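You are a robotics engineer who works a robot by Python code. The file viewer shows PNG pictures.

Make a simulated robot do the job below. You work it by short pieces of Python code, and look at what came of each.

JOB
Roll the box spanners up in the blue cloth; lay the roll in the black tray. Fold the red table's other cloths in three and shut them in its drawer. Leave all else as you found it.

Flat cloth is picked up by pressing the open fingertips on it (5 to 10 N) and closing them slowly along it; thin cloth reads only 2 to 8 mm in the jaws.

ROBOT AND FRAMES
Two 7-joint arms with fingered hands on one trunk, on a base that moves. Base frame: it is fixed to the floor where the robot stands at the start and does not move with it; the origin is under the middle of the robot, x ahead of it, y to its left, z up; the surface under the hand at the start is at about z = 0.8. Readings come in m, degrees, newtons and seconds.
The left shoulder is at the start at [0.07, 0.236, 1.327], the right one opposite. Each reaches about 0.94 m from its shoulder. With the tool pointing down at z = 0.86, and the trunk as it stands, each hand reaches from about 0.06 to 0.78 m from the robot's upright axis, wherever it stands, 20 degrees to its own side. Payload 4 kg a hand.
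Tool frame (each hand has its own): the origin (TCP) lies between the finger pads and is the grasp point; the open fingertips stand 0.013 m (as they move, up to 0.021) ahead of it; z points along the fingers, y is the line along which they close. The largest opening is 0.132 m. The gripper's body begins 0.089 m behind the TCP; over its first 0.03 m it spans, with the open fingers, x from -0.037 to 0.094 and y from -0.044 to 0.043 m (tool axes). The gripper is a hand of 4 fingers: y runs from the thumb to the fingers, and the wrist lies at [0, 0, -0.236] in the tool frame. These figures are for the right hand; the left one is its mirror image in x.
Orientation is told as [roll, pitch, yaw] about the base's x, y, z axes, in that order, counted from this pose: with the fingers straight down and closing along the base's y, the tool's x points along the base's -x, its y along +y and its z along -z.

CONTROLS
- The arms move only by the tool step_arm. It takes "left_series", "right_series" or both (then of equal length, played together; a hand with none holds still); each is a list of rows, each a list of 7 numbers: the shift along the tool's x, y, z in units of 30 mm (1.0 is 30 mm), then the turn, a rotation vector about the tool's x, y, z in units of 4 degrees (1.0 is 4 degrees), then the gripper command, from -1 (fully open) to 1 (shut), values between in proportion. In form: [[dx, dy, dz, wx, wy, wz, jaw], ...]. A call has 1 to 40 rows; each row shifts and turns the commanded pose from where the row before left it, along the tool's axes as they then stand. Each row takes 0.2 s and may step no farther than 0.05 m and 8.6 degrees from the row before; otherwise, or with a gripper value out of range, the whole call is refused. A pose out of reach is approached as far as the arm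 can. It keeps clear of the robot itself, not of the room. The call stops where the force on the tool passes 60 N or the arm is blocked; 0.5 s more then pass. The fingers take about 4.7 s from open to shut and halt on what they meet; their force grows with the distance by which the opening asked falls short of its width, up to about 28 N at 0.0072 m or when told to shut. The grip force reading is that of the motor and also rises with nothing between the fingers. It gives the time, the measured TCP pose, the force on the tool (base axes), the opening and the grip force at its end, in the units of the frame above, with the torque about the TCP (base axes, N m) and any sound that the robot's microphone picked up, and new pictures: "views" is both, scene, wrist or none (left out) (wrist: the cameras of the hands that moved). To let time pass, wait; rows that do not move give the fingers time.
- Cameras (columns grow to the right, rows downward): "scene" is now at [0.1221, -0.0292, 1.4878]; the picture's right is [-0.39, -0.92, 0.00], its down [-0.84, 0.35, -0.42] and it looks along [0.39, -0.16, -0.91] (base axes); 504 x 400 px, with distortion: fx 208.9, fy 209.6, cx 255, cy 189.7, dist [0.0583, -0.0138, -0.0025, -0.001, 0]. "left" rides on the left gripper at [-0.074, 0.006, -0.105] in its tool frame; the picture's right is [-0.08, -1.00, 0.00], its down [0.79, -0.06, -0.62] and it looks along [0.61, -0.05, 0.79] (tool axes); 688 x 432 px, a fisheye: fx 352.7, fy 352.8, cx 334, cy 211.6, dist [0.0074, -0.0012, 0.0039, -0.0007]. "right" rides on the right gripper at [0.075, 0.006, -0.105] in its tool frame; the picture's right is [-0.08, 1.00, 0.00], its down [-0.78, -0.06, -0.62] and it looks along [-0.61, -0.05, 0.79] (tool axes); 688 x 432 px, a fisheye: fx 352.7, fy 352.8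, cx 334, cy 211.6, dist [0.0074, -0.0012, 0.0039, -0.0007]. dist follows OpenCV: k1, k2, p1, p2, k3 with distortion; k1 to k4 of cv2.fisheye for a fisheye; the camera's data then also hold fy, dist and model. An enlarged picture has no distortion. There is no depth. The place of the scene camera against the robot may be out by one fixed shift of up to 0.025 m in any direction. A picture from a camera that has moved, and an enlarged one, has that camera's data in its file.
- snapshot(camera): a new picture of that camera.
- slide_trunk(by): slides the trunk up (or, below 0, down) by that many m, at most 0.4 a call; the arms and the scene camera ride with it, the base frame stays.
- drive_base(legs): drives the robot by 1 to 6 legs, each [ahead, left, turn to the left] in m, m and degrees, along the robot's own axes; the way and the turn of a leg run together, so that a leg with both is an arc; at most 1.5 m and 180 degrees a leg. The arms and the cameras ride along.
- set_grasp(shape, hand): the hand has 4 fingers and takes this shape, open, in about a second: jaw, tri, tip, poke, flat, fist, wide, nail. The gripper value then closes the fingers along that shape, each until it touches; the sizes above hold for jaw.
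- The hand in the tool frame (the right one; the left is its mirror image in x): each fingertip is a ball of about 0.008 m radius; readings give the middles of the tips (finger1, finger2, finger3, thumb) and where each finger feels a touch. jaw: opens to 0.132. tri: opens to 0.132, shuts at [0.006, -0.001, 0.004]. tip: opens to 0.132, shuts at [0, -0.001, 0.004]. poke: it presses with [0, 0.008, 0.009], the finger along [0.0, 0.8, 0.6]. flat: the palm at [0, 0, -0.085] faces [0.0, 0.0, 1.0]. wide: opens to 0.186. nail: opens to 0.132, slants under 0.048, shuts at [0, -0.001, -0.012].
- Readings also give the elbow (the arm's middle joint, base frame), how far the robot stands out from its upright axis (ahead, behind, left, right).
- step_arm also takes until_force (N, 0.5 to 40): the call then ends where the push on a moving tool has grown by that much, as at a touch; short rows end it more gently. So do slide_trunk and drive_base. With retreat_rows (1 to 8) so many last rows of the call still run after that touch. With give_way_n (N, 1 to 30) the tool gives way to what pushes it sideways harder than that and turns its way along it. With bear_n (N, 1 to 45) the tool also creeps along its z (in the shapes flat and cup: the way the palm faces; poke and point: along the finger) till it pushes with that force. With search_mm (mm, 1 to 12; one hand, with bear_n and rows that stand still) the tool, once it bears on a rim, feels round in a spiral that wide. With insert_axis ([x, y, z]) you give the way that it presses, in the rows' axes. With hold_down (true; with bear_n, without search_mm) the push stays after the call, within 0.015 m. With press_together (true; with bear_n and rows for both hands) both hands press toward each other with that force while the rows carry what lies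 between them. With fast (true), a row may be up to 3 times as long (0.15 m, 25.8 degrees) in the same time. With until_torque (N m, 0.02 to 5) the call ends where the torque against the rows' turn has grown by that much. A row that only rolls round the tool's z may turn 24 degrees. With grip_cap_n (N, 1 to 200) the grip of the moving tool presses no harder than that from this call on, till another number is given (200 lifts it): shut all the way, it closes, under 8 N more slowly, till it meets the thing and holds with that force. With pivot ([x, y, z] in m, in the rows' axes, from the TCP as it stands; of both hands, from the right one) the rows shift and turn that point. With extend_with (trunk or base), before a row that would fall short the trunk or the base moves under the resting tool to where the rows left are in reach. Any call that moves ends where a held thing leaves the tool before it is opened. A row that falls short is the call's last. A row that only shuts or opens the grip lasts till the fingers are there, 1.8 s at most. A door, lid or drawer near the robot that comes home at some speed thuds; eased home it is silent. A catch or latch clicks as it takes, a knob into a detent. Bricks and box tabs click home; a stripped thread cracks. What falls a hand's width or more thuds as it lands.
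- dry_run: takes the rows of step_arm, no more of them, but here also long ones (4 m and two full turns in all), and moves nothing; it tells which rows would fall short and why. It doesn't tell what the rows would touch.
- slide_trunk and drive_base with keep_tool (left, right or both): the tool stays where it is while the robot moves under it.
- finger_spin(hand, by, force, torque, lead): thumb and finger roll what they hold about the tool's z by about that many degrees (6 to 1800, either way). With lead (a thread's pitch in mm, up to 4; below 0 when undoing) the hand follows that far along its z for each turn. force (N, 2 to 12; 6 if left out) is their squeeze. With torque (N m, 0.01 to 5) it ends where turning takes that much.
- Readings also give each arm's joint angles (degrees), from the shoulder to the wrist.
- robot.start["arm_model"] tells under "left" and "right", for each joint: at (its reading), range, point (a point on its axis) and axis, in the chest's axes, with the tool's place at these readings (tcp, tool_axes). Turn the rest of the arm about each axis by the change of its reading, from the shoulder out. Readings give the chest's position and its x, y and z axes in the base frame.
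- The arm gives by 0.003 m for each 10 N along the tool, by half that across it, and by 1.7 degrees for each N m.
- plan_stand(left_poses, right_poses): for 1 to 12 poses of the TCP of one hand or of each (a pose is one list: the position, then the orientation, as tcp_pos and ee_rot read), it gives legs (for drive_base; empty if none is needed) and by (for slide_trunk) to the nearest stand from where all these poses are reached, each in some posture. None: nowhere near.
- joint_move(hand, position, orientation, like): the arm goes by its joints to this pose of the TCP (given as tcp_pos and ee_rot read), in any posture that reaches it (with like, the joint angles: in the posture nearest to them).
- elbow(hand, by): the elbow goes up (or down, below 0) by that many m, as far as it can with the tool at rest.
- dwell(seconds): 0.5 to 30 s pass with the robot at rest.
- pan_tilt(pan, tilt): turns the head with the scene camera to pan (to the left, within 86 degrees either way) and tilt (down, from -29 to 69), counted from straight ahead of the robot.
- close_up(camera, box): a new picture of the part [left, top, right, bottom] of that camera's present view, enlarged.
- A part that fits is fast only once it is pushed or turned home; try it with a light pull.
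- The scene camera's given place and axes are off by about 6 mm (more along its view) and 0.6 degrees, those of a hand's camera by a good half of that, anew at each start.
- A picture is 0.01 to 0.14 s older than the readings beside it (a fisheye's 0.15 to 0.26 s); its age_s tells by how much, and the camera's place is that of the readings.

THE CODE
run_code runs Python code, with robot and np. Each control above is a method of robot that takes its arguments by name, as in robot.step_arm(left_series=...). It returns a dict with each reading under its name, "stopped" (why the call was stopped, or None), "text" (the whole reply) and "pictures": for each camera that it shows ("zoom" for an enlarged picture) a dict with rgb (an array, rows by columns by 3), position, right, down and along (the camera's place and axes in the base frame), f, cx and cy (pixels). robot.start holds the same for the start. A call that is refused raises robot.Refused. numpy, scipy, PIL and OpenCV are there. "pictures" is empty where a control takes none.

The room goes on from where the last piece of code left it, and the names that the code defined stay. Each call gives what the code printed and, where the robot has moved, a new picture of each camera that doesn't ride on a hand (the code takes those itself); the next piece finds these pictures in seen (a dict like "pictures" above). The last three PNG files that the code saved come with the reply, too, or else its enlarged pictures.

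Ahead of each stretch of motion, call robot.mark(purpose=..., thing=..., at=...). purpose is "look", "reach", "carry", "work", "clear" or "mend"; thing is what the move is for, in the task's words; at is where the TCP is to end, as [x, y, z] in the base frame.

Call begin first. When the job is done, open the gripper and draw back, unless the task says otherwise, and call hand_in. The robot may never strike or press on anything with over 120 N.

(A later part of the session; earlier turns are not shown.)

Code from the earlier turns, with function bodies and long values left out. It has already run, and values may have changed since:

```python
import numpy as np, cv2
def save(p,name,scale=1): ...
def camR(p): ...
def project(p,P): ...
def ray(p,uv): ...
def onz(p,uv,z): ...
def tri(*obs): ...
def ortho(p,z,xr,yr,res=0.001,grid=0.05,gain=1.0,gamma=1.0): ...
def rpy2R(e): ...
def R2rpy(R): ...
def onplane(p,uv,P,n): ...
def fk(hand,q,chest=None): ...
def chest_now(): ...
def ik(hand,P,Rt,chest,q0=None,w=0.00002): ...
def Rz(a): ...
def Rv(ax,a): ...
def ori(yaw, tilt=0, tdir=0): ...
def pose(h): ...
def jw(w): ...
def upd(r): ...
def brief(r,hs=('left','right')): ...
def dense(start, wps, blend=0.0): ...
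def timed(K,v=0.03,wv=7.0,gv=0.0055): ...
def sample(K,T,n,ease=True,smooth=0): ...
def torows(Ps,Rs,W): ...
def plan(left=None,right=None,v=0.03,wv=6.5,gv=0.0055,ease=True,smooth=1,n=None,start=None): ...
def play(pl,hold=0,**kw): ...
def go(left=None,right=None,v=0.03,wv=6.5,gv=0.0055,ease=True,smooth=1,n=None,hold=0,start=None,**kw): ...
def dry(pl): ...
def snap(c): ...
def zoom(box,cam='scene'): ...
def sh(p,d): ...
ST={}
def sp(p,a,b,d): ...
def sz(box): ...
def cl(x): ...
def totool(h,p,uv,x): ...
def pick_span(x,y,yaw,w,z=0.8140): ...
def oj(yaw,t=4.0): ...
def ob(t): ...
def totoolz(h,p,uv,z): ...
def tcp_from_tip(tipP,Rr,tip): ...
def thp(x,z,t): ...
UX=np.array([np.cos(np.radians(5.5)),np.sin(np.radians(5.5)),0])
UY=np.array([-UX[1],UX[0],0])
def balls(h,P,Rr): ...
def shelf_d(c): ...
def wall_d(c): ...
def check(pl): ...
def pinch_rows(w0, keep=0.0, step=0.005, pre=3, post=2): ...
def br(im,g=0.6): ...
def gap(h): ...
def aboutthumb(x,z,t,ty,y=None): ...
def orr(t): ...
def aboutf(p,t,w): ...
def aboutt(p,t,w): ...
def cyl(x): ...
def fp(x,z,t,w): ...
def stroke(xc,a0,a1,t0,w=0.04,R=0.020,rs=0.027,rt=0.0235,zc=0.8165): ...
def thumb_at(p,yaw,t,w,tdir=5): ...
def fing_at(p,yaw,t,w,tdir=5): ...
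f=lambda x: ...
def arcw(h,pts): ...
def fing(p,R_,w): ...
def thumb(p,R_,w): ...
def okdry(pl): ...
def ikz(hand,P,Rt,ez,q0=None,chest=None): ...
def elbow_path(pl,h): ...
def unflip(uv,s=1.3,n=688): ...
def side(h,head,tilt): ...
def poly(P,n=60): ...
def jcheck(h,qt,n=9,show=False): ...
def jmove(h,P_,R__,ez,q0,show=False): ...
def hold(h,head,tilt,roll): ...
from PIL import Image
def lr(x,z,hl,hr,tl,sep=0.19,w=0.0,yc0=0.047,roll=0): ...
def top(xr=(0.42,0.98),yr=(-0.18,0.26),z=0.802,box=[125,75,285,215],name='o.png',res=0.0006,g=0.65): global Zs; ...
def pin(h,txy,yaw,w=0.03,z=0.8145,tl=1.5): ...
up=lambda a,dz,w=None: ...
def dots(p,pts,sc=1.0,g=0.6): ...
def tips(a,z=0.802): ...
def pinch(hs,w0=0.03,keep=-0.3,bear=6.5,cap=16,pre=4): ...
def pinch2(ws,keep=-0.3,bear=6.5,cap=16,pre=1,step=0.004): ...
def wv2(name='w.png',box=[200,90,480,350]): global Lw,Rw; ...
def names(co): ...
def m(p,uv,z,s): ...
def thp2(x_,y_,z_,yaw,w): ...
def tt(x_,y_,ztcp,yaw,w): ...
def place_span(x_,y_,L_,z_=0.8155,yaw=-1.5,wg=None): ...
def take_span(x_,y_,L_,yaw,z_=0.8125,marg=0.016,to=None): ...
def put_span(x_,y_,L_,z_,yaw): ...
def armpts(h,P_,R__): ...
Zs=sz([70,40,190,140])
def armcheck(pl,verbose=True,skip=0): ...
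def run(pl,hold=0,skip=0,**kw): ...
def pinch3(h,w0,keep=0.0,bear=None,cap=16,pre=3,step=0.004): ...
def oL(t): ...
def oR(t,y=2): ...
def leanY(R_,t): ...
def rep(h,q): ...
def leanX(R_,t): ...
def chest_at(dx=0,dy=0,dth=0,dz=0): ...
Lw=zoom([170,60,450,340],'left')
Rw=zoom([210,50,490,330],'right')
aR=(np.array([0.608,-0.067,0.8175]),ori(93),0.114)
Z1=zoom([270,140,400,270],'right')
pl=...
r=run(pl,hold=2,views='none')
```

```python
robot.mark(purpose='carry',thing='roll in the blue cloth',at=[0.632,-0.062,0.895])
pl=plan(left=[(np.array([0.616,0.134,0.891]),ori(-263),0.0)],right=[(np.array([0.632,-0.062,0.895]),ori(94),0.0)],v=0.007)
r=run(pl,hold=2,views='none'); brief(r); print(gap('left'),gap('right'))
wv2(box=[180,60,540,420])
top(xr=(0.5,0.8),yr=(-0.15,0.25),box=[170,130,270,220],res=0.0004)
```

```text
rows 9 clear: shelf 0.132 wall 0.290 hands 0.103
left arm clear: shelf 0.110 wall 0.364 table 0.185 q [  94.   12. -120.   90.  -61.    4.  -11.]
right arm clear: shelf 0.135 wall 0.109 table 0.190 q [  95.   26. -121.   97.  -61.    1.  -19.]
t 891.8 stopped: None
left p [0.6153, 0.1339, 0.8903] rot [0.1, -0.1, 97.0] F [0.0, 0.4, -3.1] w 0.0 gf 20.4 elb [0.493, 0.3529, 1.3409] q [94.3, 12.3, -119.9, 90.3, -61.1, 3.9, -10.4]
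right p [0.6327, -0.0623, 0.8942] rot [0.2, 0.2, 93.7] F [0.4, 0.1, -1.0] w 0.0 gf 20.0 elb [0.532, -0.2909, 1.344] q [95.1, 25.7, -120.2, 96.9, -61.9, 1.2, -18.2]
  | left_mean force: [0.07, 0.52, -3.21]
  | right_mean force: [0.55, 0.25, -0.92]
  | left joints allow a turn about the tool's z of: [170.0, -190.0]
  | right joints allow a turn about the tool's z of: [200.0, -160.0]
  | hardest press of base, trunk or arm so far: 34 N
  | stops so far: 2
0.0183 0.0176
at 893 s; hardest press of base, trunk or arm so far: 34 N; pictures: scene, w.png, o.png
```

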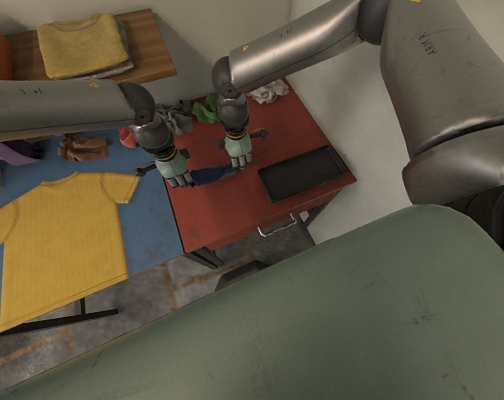

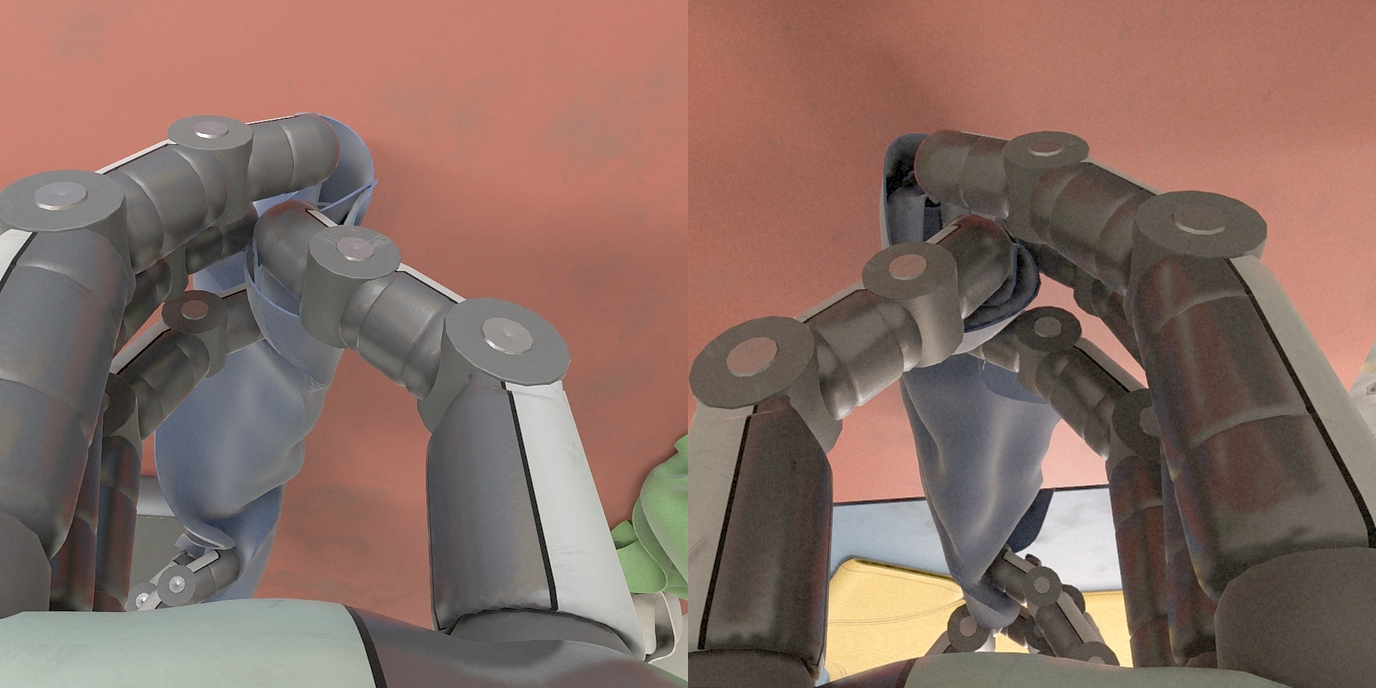

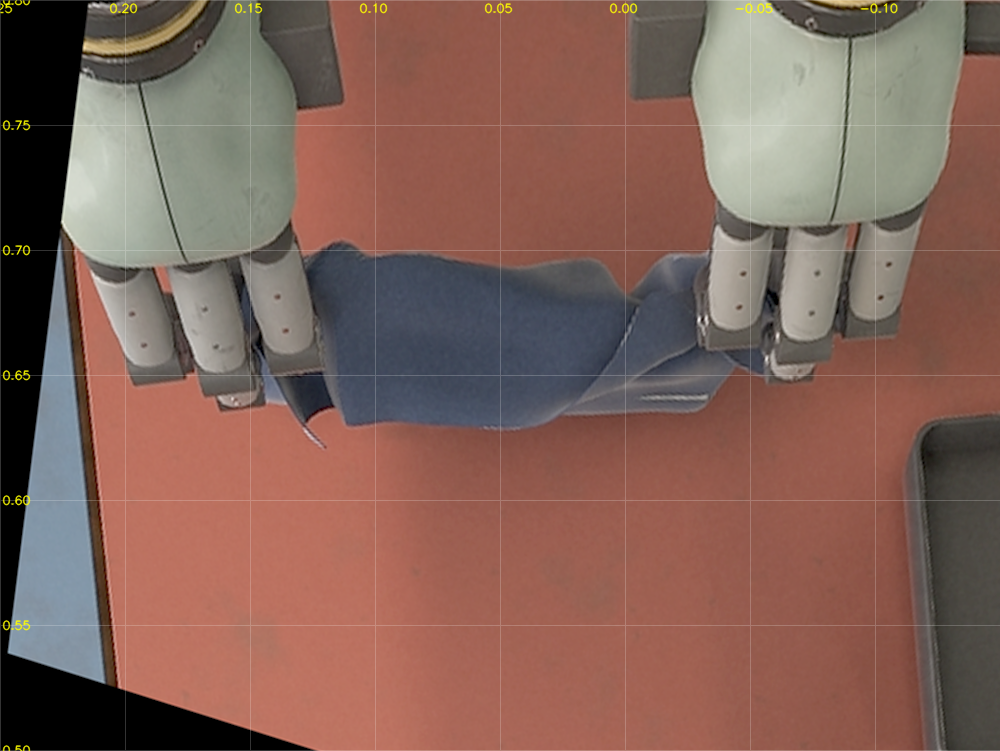

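```python
def tp(dx,z,lr_=32,ll_=24):
    return (np.array([0.5655+dx-0.007,-0.168,z-0.004]),leanY(ori(-264),ll_),0.0),(np.array([0.583+dx,-0.364,z]),leanY(ori(95),lr_),0.0)
m1=((np.array([0.612,0.09,0.915]),leanY(ori(-263),4),0.0),(np.array([0.629,-0.106,0.919]),leanY(ori(94),6),0.0))
m2=tp(0.02,0.92)
pl=plan(left=[m1[0],m2[0]],right=[m1[1],m2[1]],v=0.012)
print(check(pl),armcheck(pl),okdry(pl)); print(np.round(elbow_path(pl,'right'),3))
m3=tp(0.02,0.875); m4=tp(-0.015,0.835)
pl2=plan(left=[m1[0],m2[0],m3[0],m4[0]],right=[m1[1],m2[1],m3[1],m4[1]],v=0.02)
print(check(pl2),armcheck(pl2),okdry(pl2))
```

```text
rows 28 clear: shelf 0.133 wall 0.059 hands 0.067
left arm clear: shelf 0.121 wall 0.320 table 0.232 q [  85.  -10. -108.   75.  -48.    4.   -3.]
right arm clear: shelf 0.147 wall 0.028 table 0.234 q [ 104.   40. -140.  103.  -77.  -12.  -28.]
(np.float64(0.1326803795795134), np.float64(0.059132546125478865), np.float64(0.06661587249756956)) 0.028221822158799217 True
[[ 0.535 -0.29   1.342]
 [ 0.532 -0.296  1.354]
 [ 0.528 -0.305  1.365]
 [ 0.524 -0.317  1.369]
 [ 0.519 -0.327  1.372]
 [ 0.514 -0.337  1.374]
 [ 0.51  -0.347  1.376]
 [ 0.505 -0.357  1.376]
 [ 0.5   -0.366  1.376]
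 [ 0.495 -0.373  1.375]]
rows 23 clear: shelf 0.133 wall 0.059 hands 0.067
left arm clear: shelf 0.121 wall 0.321 table 0.157 q [  76.  -11. -114.   73.  -42.   -2.   -6.]
right arm clear: shelf 0.147 wall 0.033 table 0.149 q [  93.   38. -142.  100.  -70.  -18.  -24.]
(np.float64(0.1326803795795134), np.float64(0.059285964040251556), np.float64(0.06652383030097722)) 0.03260359209796844 True
at 896 s; hardest press of base, trunk or arm so far: 34 N; pictures: scene
```

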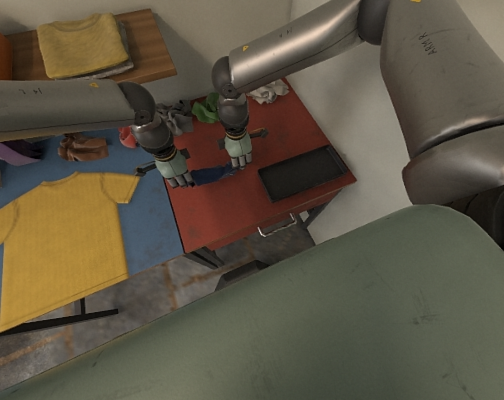

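```python
m2=tp(0.02,0.917,34,25)
robot.mark(purpose='carry',thing='roll in the blue cloth',at=m2[1][0].tolist())
pl=plan(left=[m1[0],m2[0]],right=[m1[1],m2[1]],v=0.012)
r=run(pl,hold=2,views='none'); brief(r); print(gap('left'),gap('right'))
wv2(box=[180,60,540,420])
top(xr=(0.42,0.75),yr=(-0.48,-0.05),box=[240,120,360,220],res=0.0005)
```

```text
rows 28 clear: shelf 0.133 wall 0.064 hands 0.061
left arm clear: shelf 0.121 wall 0.323 table 0.232 q [  84.   -9. -108.   75.  -47.    3.   -4.]
right arm clear: shelf 0.147 wall 0.038 table 0.227 q [ 103.   38. -140.  103.  -78.  -12.  -26.]
t 902.7 stopped: None
left p [0.5795, -0.1686, 0.9135] rot [2.6, 24.7, 96.5] F [0.8, -0.9, -3.7] w 0.0 gf 20.1 elb [0.4958, 0.2223, 1.2901] q [84.9, -9.0, -108.5, 76.2, -47.0, 2.8, -3.0]
right p [0.6042, -0.3647, 0.9174] rot [3.1, 34.0, 95.9] F [2.0, 0.6, -1.7] w 0.0 gf 19.8 elb [0.4989, -0.3629, 1.3751] q [103.8, 37.5, -141.1, 103.3, -77.9, -11.6, -25.3]
  | left_mean force: [0.85, -1.03, -3.74]
  | right_mean force: [1.89, 0.67, -1.66]
  | left joints allow a turn about the tool's z of: [140.0, -210.0]
  | right joints allow a turn about the tool's z of: [200.0, -140.0]
  | hardest press of base, trunk or arm so far: 34 N
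  | stops so far: 2
0.0161 0.0176
at 904 s; hardest press of base, trunk or arm so far: 34 N; pictures: scene, w.png, o.png
```

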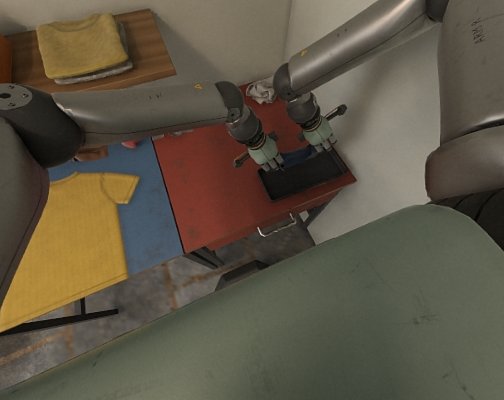

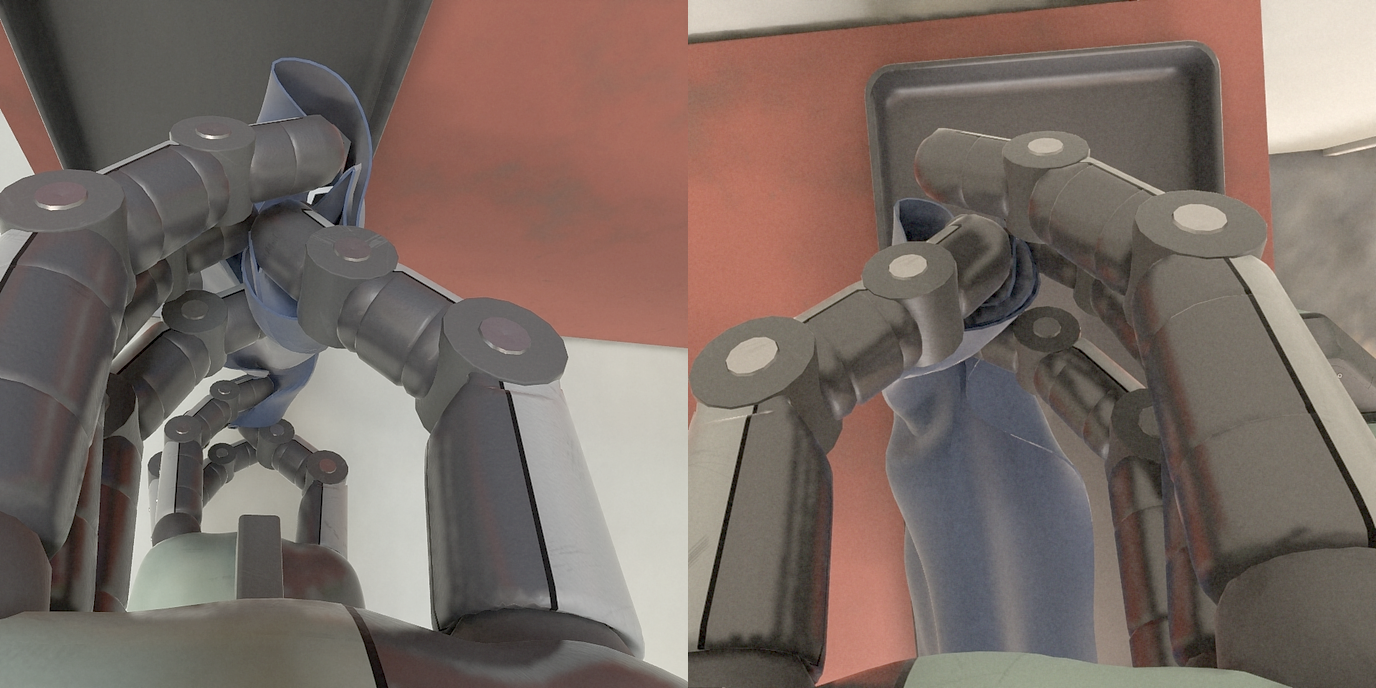

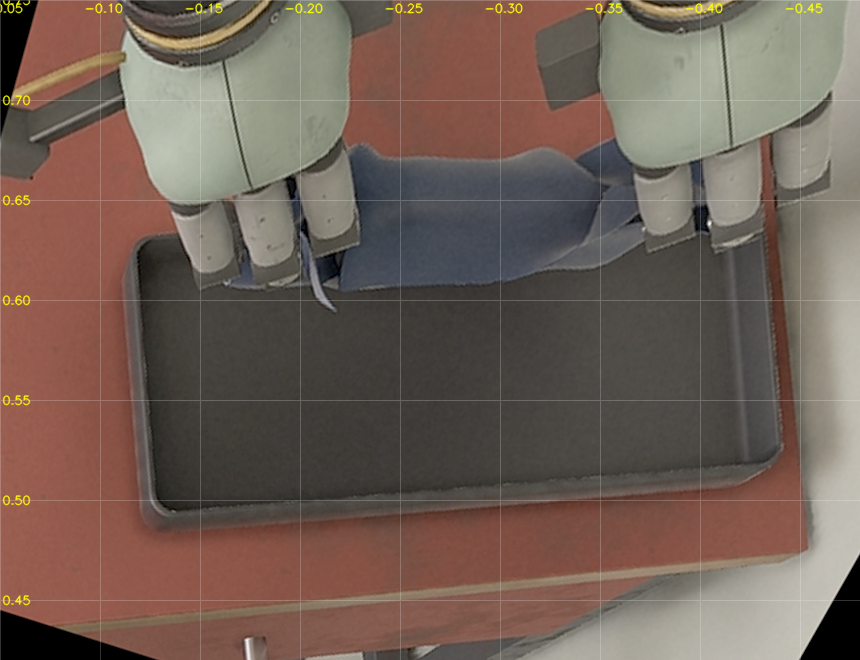

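```python
print('cam',Zs['position'])
for n,uv in [('far-right corner',(870-688,70)),('near-right',(1218-688,45)),('far rim',(880-688,240)),('near rim',(1224-688,185))]:
    print('R',n,f(onz(Rw,uv,0.825)))
for n,uv in [('far rim a',(432,2)),('far rim b',(375,170)),('near rim a',(2,25)),('near rim b',(65,165))]:
    print('L',n,f(onz(Lw,uv,0.821)))
for uv in [(890-688,470),(915-688,640),(1092-688,520)]: print('R roll',f(onz(Rw,uv,0.865)))
print('L roll end',f(onz(Lw,(285,60),0.845)), f(onz(Lw,(370,140),0.87)))
a=snap('left'); b=snap('right')
Image.fromarray(np.vstack([br(a['rgb']),br(b['rgb'])])).save('w.png')
```

```text
cam [0.2477 0.0108 1.4907]
R far-right corner [0.6456, -0.4376, 0.825]
R near-right [0.5044, -0.4483, 0.825]
R far rim [0.642, -0.3686, 0.825]
R near rim [0.4998, -0.392, 0.825]
L far rim a [0.6187, -0.16, 0.821]
L far rim b [0.6271, -0.2428, 0.821]
L near rim a [0.4774, -0.1997, 0.821]
L near rim b [0.4841, -0.2758, 0.821]
R roll [0.6322, -0.288, 0.865]
R roll [0.6236, -0.2253, 0.865]
R roll [0.5609, -0.2702, 0.865]
L roll end [0.5753, -0.1718, 0.845] [0.6024, -0.1728, 0.87]
at 906 s; hardest press of base, trunk or arm so far: 34 N; pictures: w.png
```

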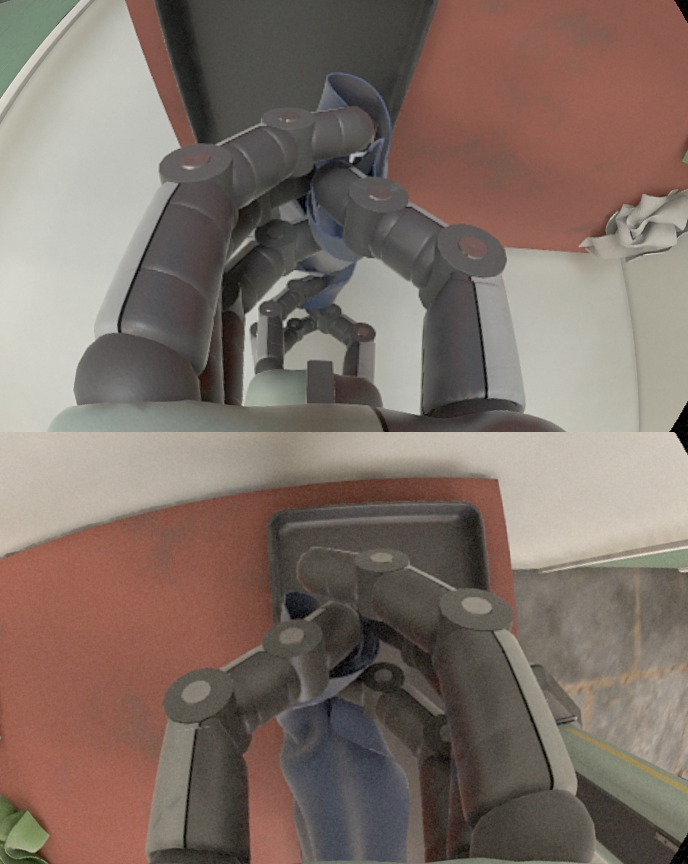

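```python
RL=leanY(ori(-264),25); RR=leanY(ori(95),34)
def tq(dx,z): return (np.array([0.547+dx,-0.171,z-0.004]),RL,0.0),(np.array([0.570+dx,-0.367,z]),RR,0.0)
W=[tq(0.018,0.895),tq(0.016,0.868),tq(0.004,0.852)]
robot.mark(purpose='carry',thing='roll in the blue cloth',at=W[-1][1][0].tolist())
pl=plan(left=[w[0] for w in W],right=[w[1] for w in W],v=0.007)
r=run(pl,hold=2,views='none'); brief(r); print(gap('left'),gap('right'))
wv2(box=[160,20,560,420])
top(xr=(0.42,0.75),yr=(-0.48,-0.05),box=[240,120,360,220],res=0.0005)
```

```text
rows 13 clear: shelf 0.211 wall 0.062 hands 0.060
left arm clear: shelf 0.183 wall 0.321 table 0.172 q [  78.  -10. -113.   74.  -42.   -1.   -5.]
right arm clear: shelf 0.241 wall 0.038 table 0.162 q [  95.   36. -143.  101.  -72.  -17.  -23.]
t 910.2 stopped: None
left p [0.5505, -0.1709, 0.8488] rot [2.9, 25.0, 96.7] F [0.4, -0.3, -2.0] w 0.0 gf 19.8 elb [0.4881, 0.2169, 1.2468] q [77.8, -9.8, -112.4, 74.9, -42.5, -2.0, -5.3]
right p [0.5735, -0.3662, 0.8531] rot [3.2, 33.8, 96.0] F [2.0, -0.1, -0.2] w 0.0 gf 20.5 elb [0.501, -0.365, 1.3251] q [93.9, 38.0, -139.6, 101.5, -75.2, -18.5, -23.0]
  | left_mean force: [0.64, -0.28, -1.83]
  | right_mean force: [1.93, -0.11, 0.11]
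  | left joints allow a turn about the tool's z of: [190.0, -220.0]
  | right joints allow a turn about the tool's z of: [200.0, -150.0]
  | hardest press of base, trunk or arm so far: 34 N
  | stops so far: 2
0.0162 0.0154
at 910 s; hardest press of base, trunk or arm so far: 34 N; pictures: scene, w.png, o.png
```

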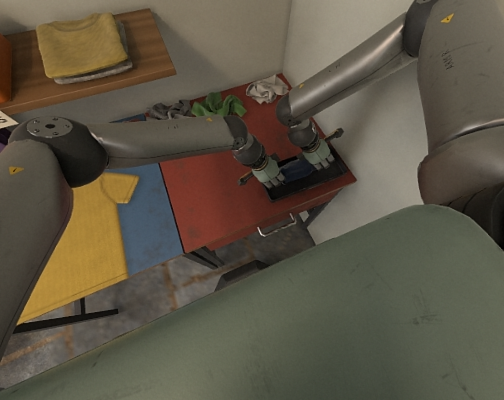

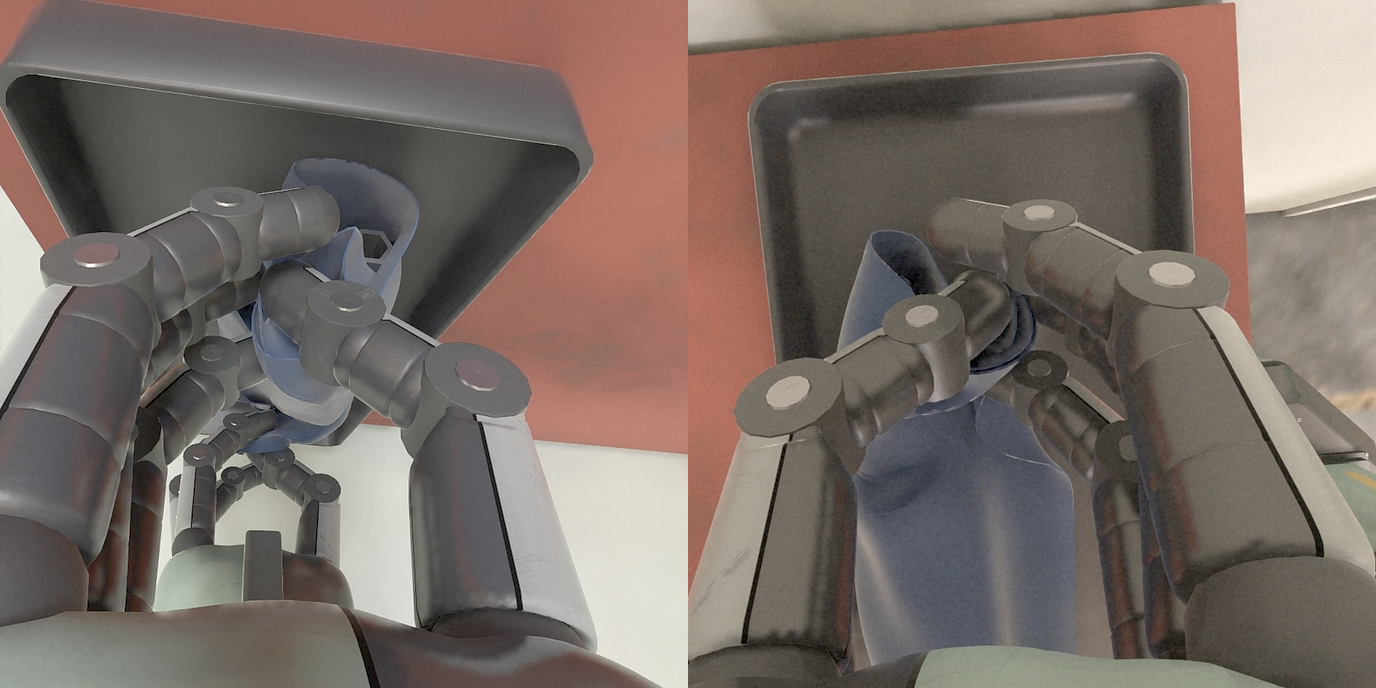

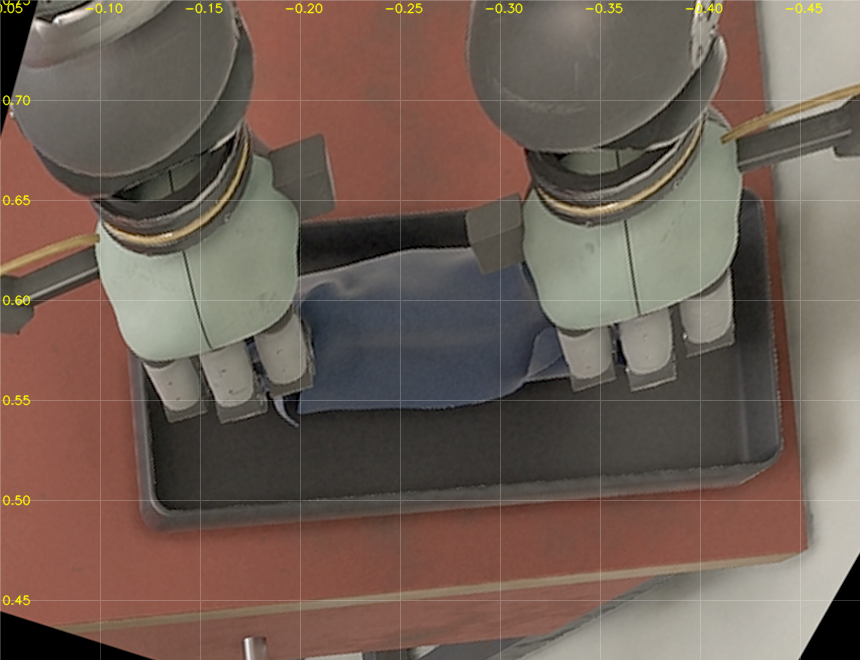

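```python
W=[tq(-0.006,0.843),tq(-0.012,0.834)]
robot.mark(purpose='carry',thing='roll in the blue cloth',at=W[-1][1][0].tolist())
pl=plan(left=[w[0] for w in W],right=[w[1] for w in W],v=0.007)
r=run(pl,hold=1,views='none'); brief(r)
robot.mark(purpose='clear',thing='roll in the blue cloth',at=W[-1][1][0].tolist())
w=W[-1]
pl=plan(left=[(w[0][0]+np.array([0,0.002,0.002]),RL,0.036)],right=[(w[1][0]+np.array([0,-0.004,0.002]),RR,0.036)],v=0.007)
r=run(pl,hold=2,views='none'); brief(r)
wv2(box=[160,20,560,420])
top(xr=(0.42,0.75),yr=(-0.48,-0.05),box=[240,120,360,220],res=0.0005)
```

```text
rows 6 clear: shelf 0.239 wall 0.064 hands 0.060
left arm clear: shelf 0.193 wall 0.323 table 0.154 q [  76.  -10. -114.   75.  -41.   -4.   -6.]
right arm clear: shelf 0.254 wall 0.037 table 0.144 q [  91.   38. -140.  101.  -74.  -20.  -22.]
t 911.8 stopped: None
left p [0.5346, -0.1707, 0.8294] rot [2.9, 25.1, 96.8] F [0.7, -0.6, -1.2] w 0.0 gf 20.7 elb [0.4839, 0.218, 1.232] q [75.5, -9.7, -113.7, 75.8, -40.9, -4.5, -5.6]
right p [0.5589, -0.3667, 0.8335] rot [3.6, 33.5, 96.3] F [2.0, -0.3, 1.6] w 0.0 gf 19.9 elb [0.5, -0.3659, 1.311] q [91.3, 38.0, -140.0, 101.5, -73.6, -20.3, -22.2]
  | left joints allow a turn about the tool's z of: [190.0, -220.0]
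  | right joints allow a turn about the tool's z of: [190.0, -150.0]
  | hardest press of base, trunk or arm so far: 34 N
  | stops so far: 2
rows 9 clear: shelf 0.256 wall 0.061 hands 0.062
left arm clear: shelf 0.204 wall 0.325 table 0.153 q [  76.  -10. -114.   75.  -41.   -4.   -6.]
right arm clear: shelf 0.263 wall 0.034 table 0.144 q [  91.   38. -140.  101.  -74.  -20.  -23.]
t 915.0 stopped: None
left p [0.535, -0.1692, 0.8325] rot [2.9, 25.0, 96.7] F [0.5, 0.0, -1.2] w 0.0349 gf 0.0 elb [0.485, 0.219, 1.235] q [75.8, -9.5, -113.5, 76.1, -41.2, -4.4, -5.4]
right p [0.557, -0.3704, 0.8363] rot [3.5, 34.2, 96.2] F [1.8, -0.8, -0.2] w 0.0338 gf 0.1 elb [0.5001, -0.367, 1.3119] q [91.4, 38.2, -140.3, 102.0, -74.2, -20.8, -21.7]
  | left_mean force: [0.56, 0.11, -1.27]
  | right_mean force: [1.82, -0.89, -0.25]
  | left joints allow a turn about the tool's z of: [190.0, -220.0]
  | right joints allow a turn about the tool's z of: [190.0, -150.0]
  | hardest press of base, trunk or arm so far: 34 N
  | stops so far: 2
at 916 s; hardest press of base, trunk or arm so far: 34 N; pictures: scene, w.png, o.png
```

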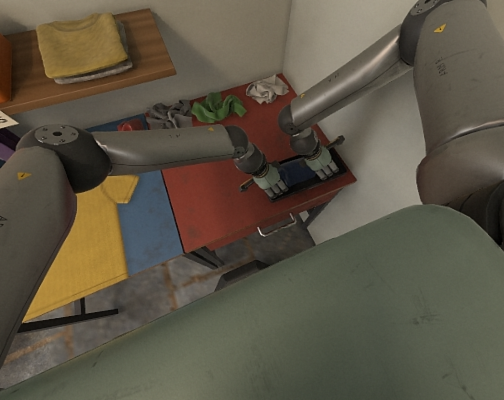

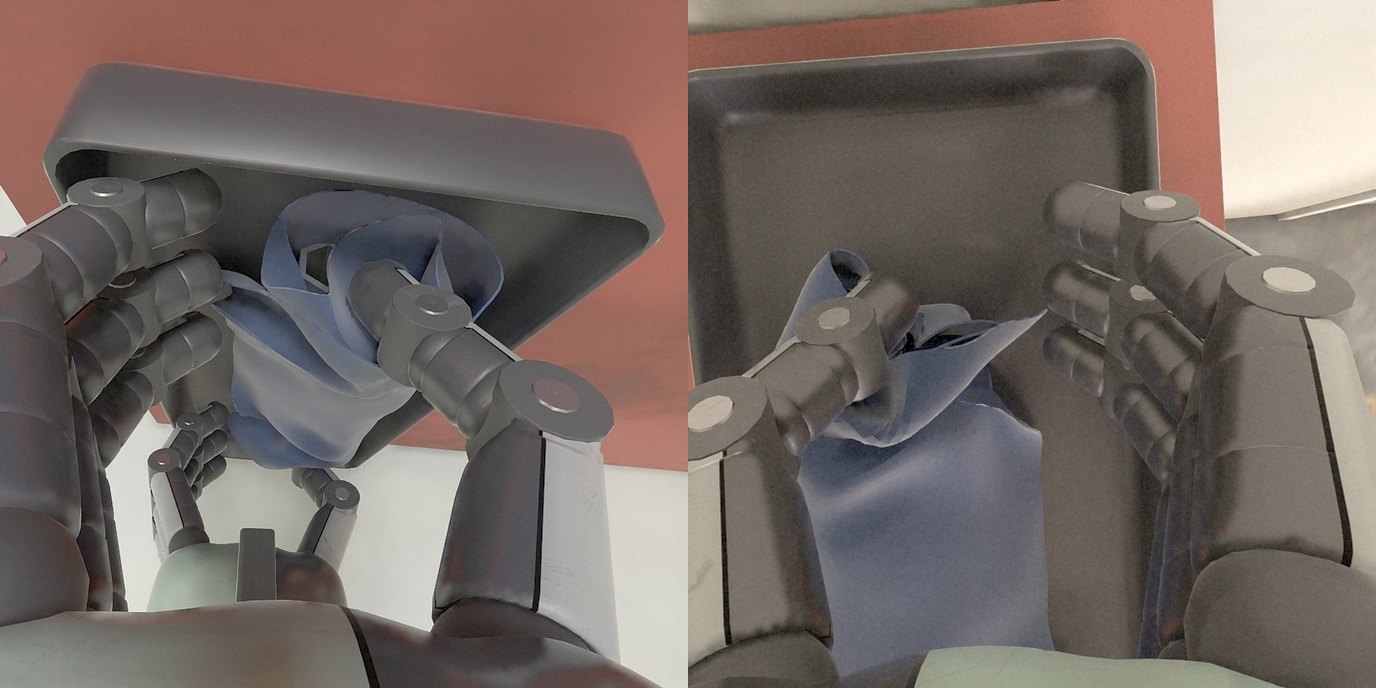

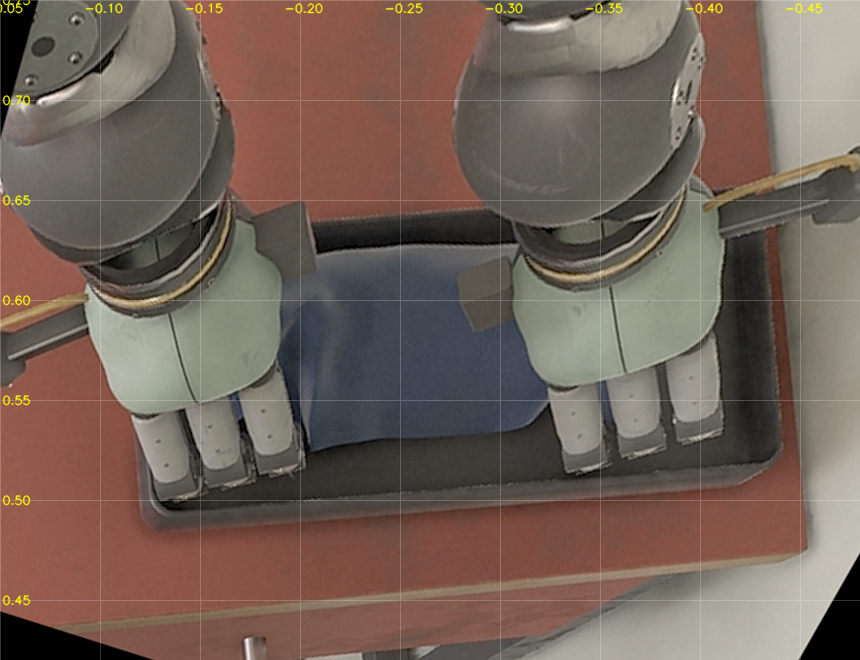

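```python
pl_,Rl_=pose('left'); pr_,Rr_=pose('right')
robot.mark(purpose='clear',thing='roll in the blue cloth',at=[0.56,-0.36,0.91])
pl=plan(left=[(pl_+np.array([0,0.016,0.018]),RL,0.036),(pl_+np.array([0,0.06,0.075]),leanY(ori(-264),18),0.036)],
        right=[(pr_+np.array([0,-0.014,0.016]),leanY(ori(95),36),0.036),(pr_+np.array([0.003,-0.004,0.07]),leanY(ori(95),35),0.036)],v=0.01)
r=run(pl,hold=2,views='none'); brief(r)
a=snap('left'); b=snap('right')
Image.fromarray(np.vstack([br(a['rgb']),br(b['rgb'])])).save('w.png')
top(xr=(0.42,0.75),yr=(-0.48,-0.05),box=[240,120,360,220],res=0.0005)
```

```text
rows 12 clear: shelf 0.237 wall 0.054 hands 0.063
left arm clear: shelf 0.199 wall 0.326 table 0.157 q [  87.   -4. -109.   89.  -53.   -2.    3.]
right arm clear: shelf 0.265 wall 0.018 table 0.146 q [ 101.   42. -139.  109.  -81.  -17.  -21.]
t 918.5 stopped: None
left p [0.5348, -0.1094, 0.9078] rot [1.5, 17.7, 96.2] F [0.4, 0.2, -1.3] w 0.0353 gf 0.1 elb [0.5008, 0.253, 1.302] q [86.8, -3.9, -109.0, 90.1, -53.4, -3.3, 3.7]
right p [0.5606, -0.3756, 0.9058] rot [3.3, 34.6, 96.0] F [1.9, -0.8, -0.4] w 0.0338 gf 0.0 elb [0.4849, -0.3889, 1.3572] q [100.5, 42.6, -138.8, 109.9, -81.5, -17.9, -20.8]
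  | left_mean force: [0.35, 0.33, -1.2]
  | right_mean force: [1.94, -0.76, -0.32]
  | left joints allow a turn about the tool's z of: [170.0, -180.0]
  | right joints allow a turn about the tool's z of: [190.0, -150.0]
  | hardest press of base, trunk or arm so far: 34 N
  | stops so far: 2
at 919 s; hardest press of base, trunk or arm so far: 34 N; pictures: scene, w.png, o.png
```

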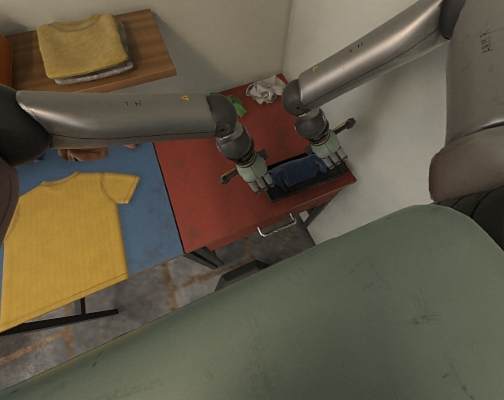

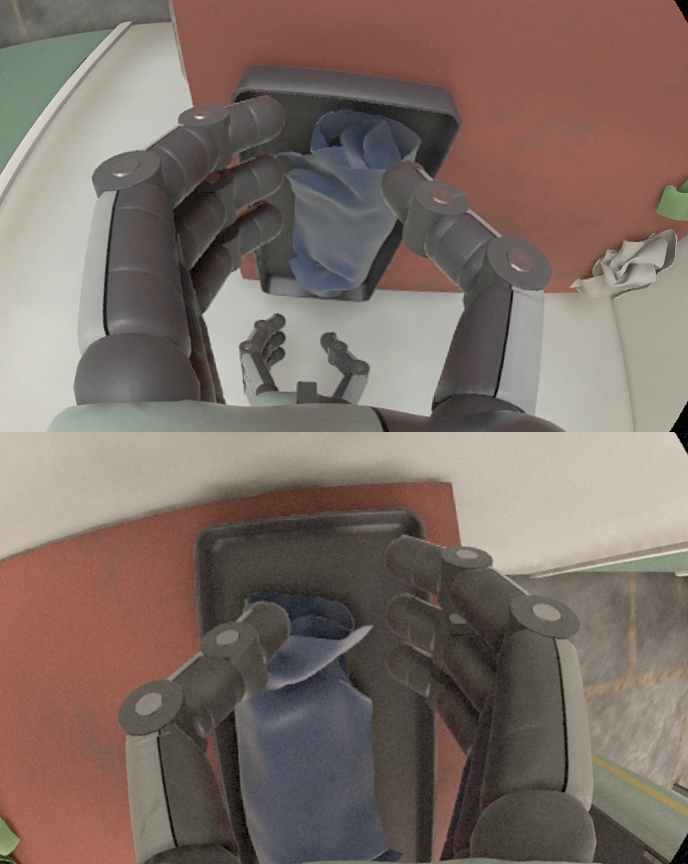

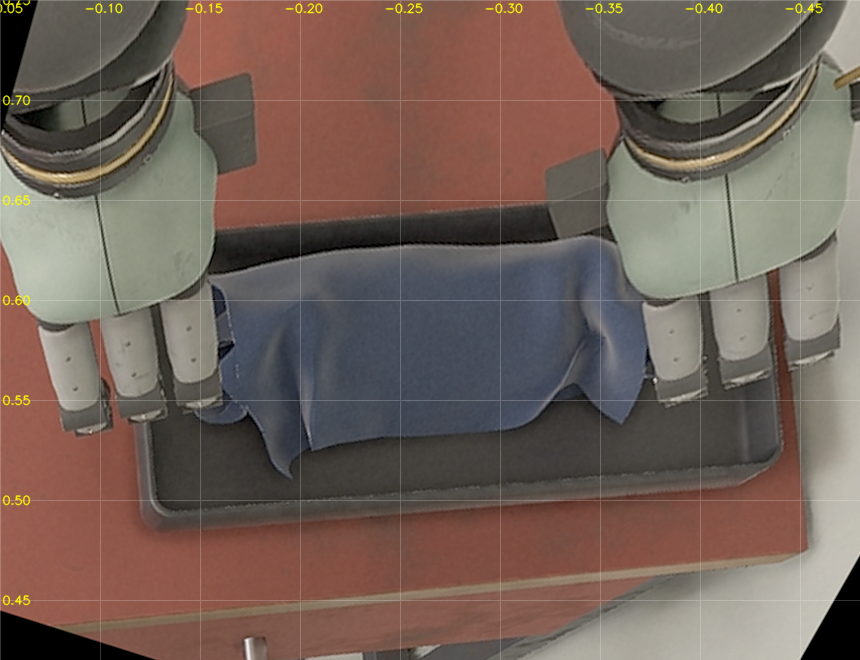

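```python
Lw=zoom([280,80,440,240],'left'); Rw=zoom([220,130,390,300],'right'); Image.fromarray(np.hstack([br(Lw['rgb'],0.5),br(Rw['rgb'],0.45)])).save('w.png')
Z=zoom([130,60,310,170]); Image.fromarray(br(Z['rgb'])).save('z.png')
```

```text
at 919 s; hardest press of base, trunk or arm so far: 34 N; pictures: w.png, z.png
```

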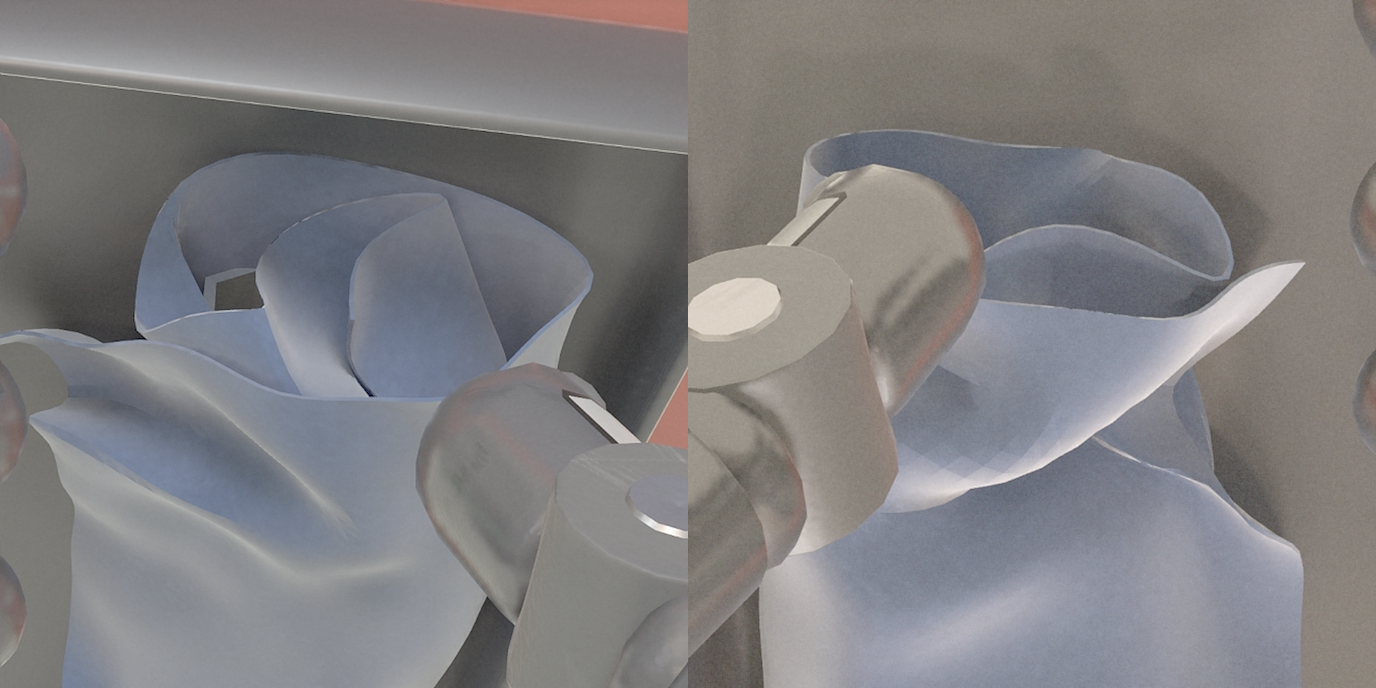

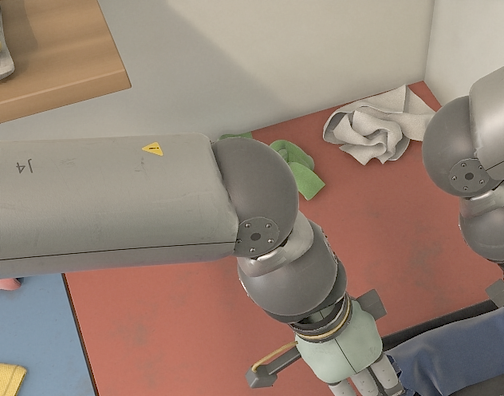

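```python
Lw=zoom([0,0,260,260],'left'); Rw=zoom([430,100,688,358],'right'); Image.fromarray(np.hstack([br(Lw['rgb'],0.7),br(Rw['rgb'],0.6)])).save('w.png')
Z=zoom([170,170,370,320]); Image.fromarray(br(Z['rgb'])).save('z.png')
print(robot.start['text'][:1500])
```

```text
time_s: 0.0
left_tcp_pos: [0.4667, 0.1226, 0.8187]
left_ee_rot: [0.1, 0.2, -0.4]
left_force: [0.0, 0.0, 0.0]
left_ft_torque: [0.0, 0.0, 0.0]
left_gripper_width: 0.1318
left_finger_force: 0.1
left_shape: jaw
left_fingertips: [[-0.0227, 0.0736, 0.0049], [-0.0009, 0.0739, 0.0051], [0.023, 0.0738, 0.0041], [-0.0001, -0.0757, 0.0038]]
left_joint angles: [7.3, 4.8, -26.2, 101.5, 25.2, -107.6, 91.1]
left_elbow: [0.1419, 0.2499, 0.9862]
right_tcp_pos: [0.4828, -0.3057, 0.8663]
right_ee_rot: [0.3, 0.3, 0.2]
right_force: [0.0, 0.0, 0.0]
right_ft_torque: [0.0, 0.0, 0.0]
right_gripper_width: 0.1318
right_finger_force: 0.0
right_shape: jaw
right_fingertips: [[0.0229, 0.0737, 0.0049], [-0.0007, 0.0739, 0.005], [-0.0232, 0.074, 0.0047], [-0.0003, -0.0747, 0.0032]]
right_joint angles: [8.5, -2.8, 15.1, 106.3, -11.4, -114.4, -94.3]
right_elbow: [0.151, -0.2268, 0.988]
trunk travel left (down, up): [-0.806, 0.134]
robot x, y, heading: [-0.0025, 0.0001, -0.0]
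stands out: [0.57, 0.29, 0.31, 0.4]
chest position: [0.0034, -0.0006, 1.327]
chest axes: [[1.0, 0.0, -0.0026], [0.0, 1.0, 0.0004], [0.0026, -0.0004, 1.0]]
head pan, tilt: [-22.8, 64.8]
at 919 s; hardest press of base, trunk or arm so far: 34 N; pictures: w.png, z.png
```

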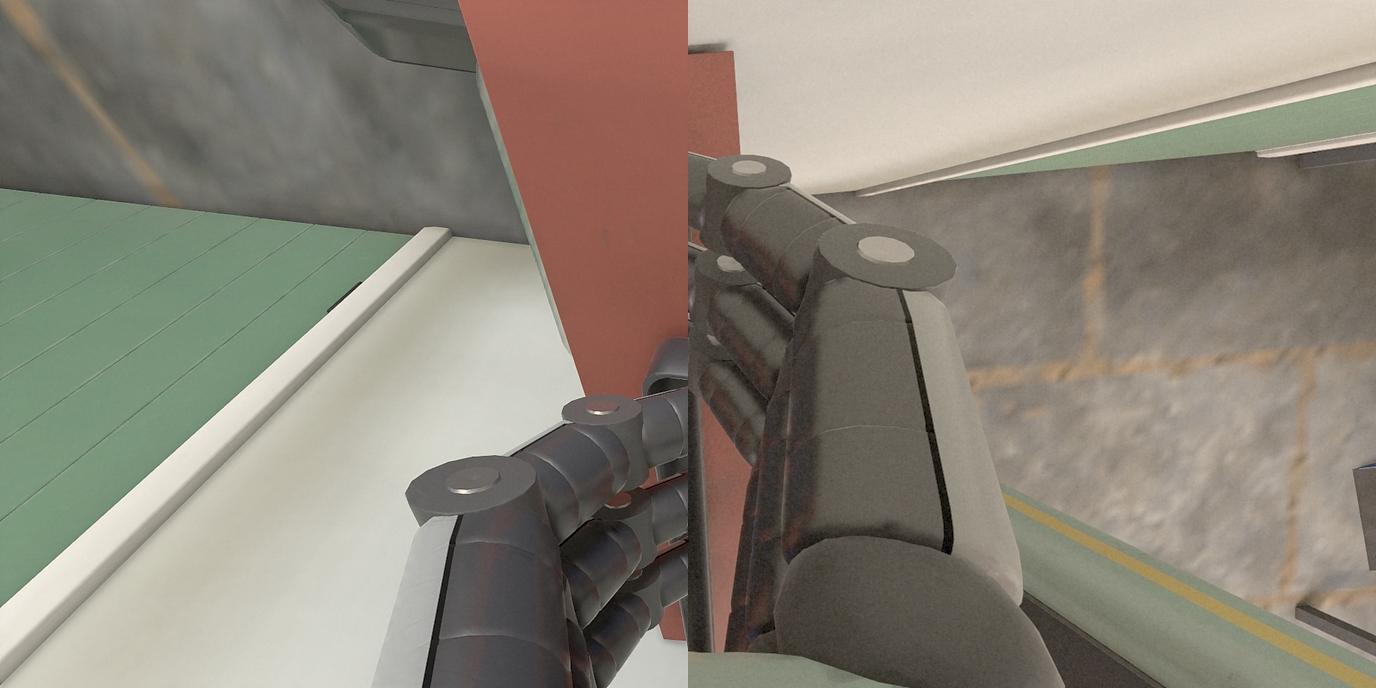

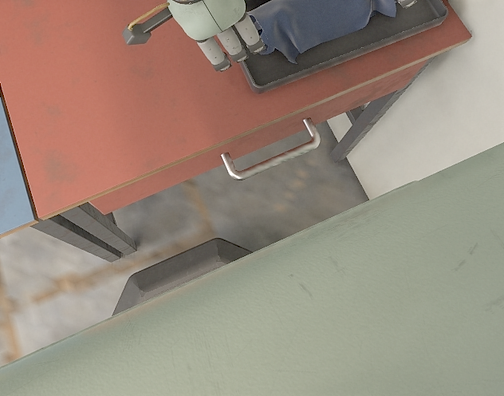

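```python
def rayd(p,uv):
    a_=onz(p,uv,0.0); c=np.array(p['position']); d=a_-c; return c,d/np.linalg.norm(d)
for uv in [(1003-688,487),(1375-688,665),(1025-688,590),(1170-688,686)]:
    c,d=rayd(Rw,uv); print(f(c),np.round(d,3),'bearing',round(np.degrees(np.arctan2(d[1],d[0])),1))
    for y in (-0.12,-0.09,-0.06,-0.03,0.0):
        print('   ',f(c+d*(y-c[1])/d[1]),end='')
    print()
Zs2=sz([170,170,370,320])
for n,uv in [('bar left',(238,176)),('bar right',(318,141)),('post L',(224,155)),('post R',(307,120))]:
    print(n,[f(onz(Zs2,uv,z)) for z in (0.70,0.712,0.725)])
print(UX,UY)
```

```text
[0.561, -0.3776, 1.0349] [-0.658  0.311 -0.686] bearing 154.7
    [0.015, -0.12, 0.466]    [-0.0486, -0.09, 0.3998]    [-0.1122, -0.06, 0.3335]    [-0.1757, -0.03, 0.2672]    [-0.2393, 0.0, 0.201]
[0.561, -0.3776, 1.0349] [-0.808  0.38  -0.451] bearing 154.8
    [0.0141, -0.12, 0.7297]    [-0.0496, -0.09, 0.6941]    [-0.1133, -0.06, 0.6586]    [-0.177, -0.03, 0.6231]    [-0.2407, 0.0, 0.5875]
[0.561, -0.3776, 1.0349] [-0.645  0.429 -0.632] bearing 146.4
    [0.174, -0.12, 0.6556]    [0.1289, -0.09, 0.6115]    [0.0838, -0.06, 0.5673]    [0.0387, -0.03, 0.5231]    [-0.0063, 0.0, 0.479]
[0.561, -0.3776, 1.0349] [-0.709  0.47  -0.526] bearing 146.5
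    [0.1721, -0.12, 0.7468]    [0.1268, -0.09, 0.7132]    [0.0815, -0.06, 0.6797]    [0.0362, -0.03, 0.6461]    [-0.0091, 0.0, 0.6126]
bar left [[0.4057, -0.0754, 0.7], [0.4033, -0.0741, 0.712], [0.4007, -0.0727, 0.725]]
bar right [[0.4196, -0.209, 0.7], [0.417, -0.2056, 0.712], [0.4142, -0.202, 0.725]]
post L [[0.4422, -0.0654, 0.7], [0.4393, -0.0642, 0.712], [0.436, -0.063, 0.725]]
post R [[0.456, -0.2054, 0.7], [0.4528, -0.2022, 0.712], [0.4494, -0.1986, 0.725]]
[0.9954 0.0958 0.    ] [-0.0958  0.9954  0.    ]
at 919 s; hardest press of base, trunk or arm so far: 34 N; pictures: 1173_zoom.png
```

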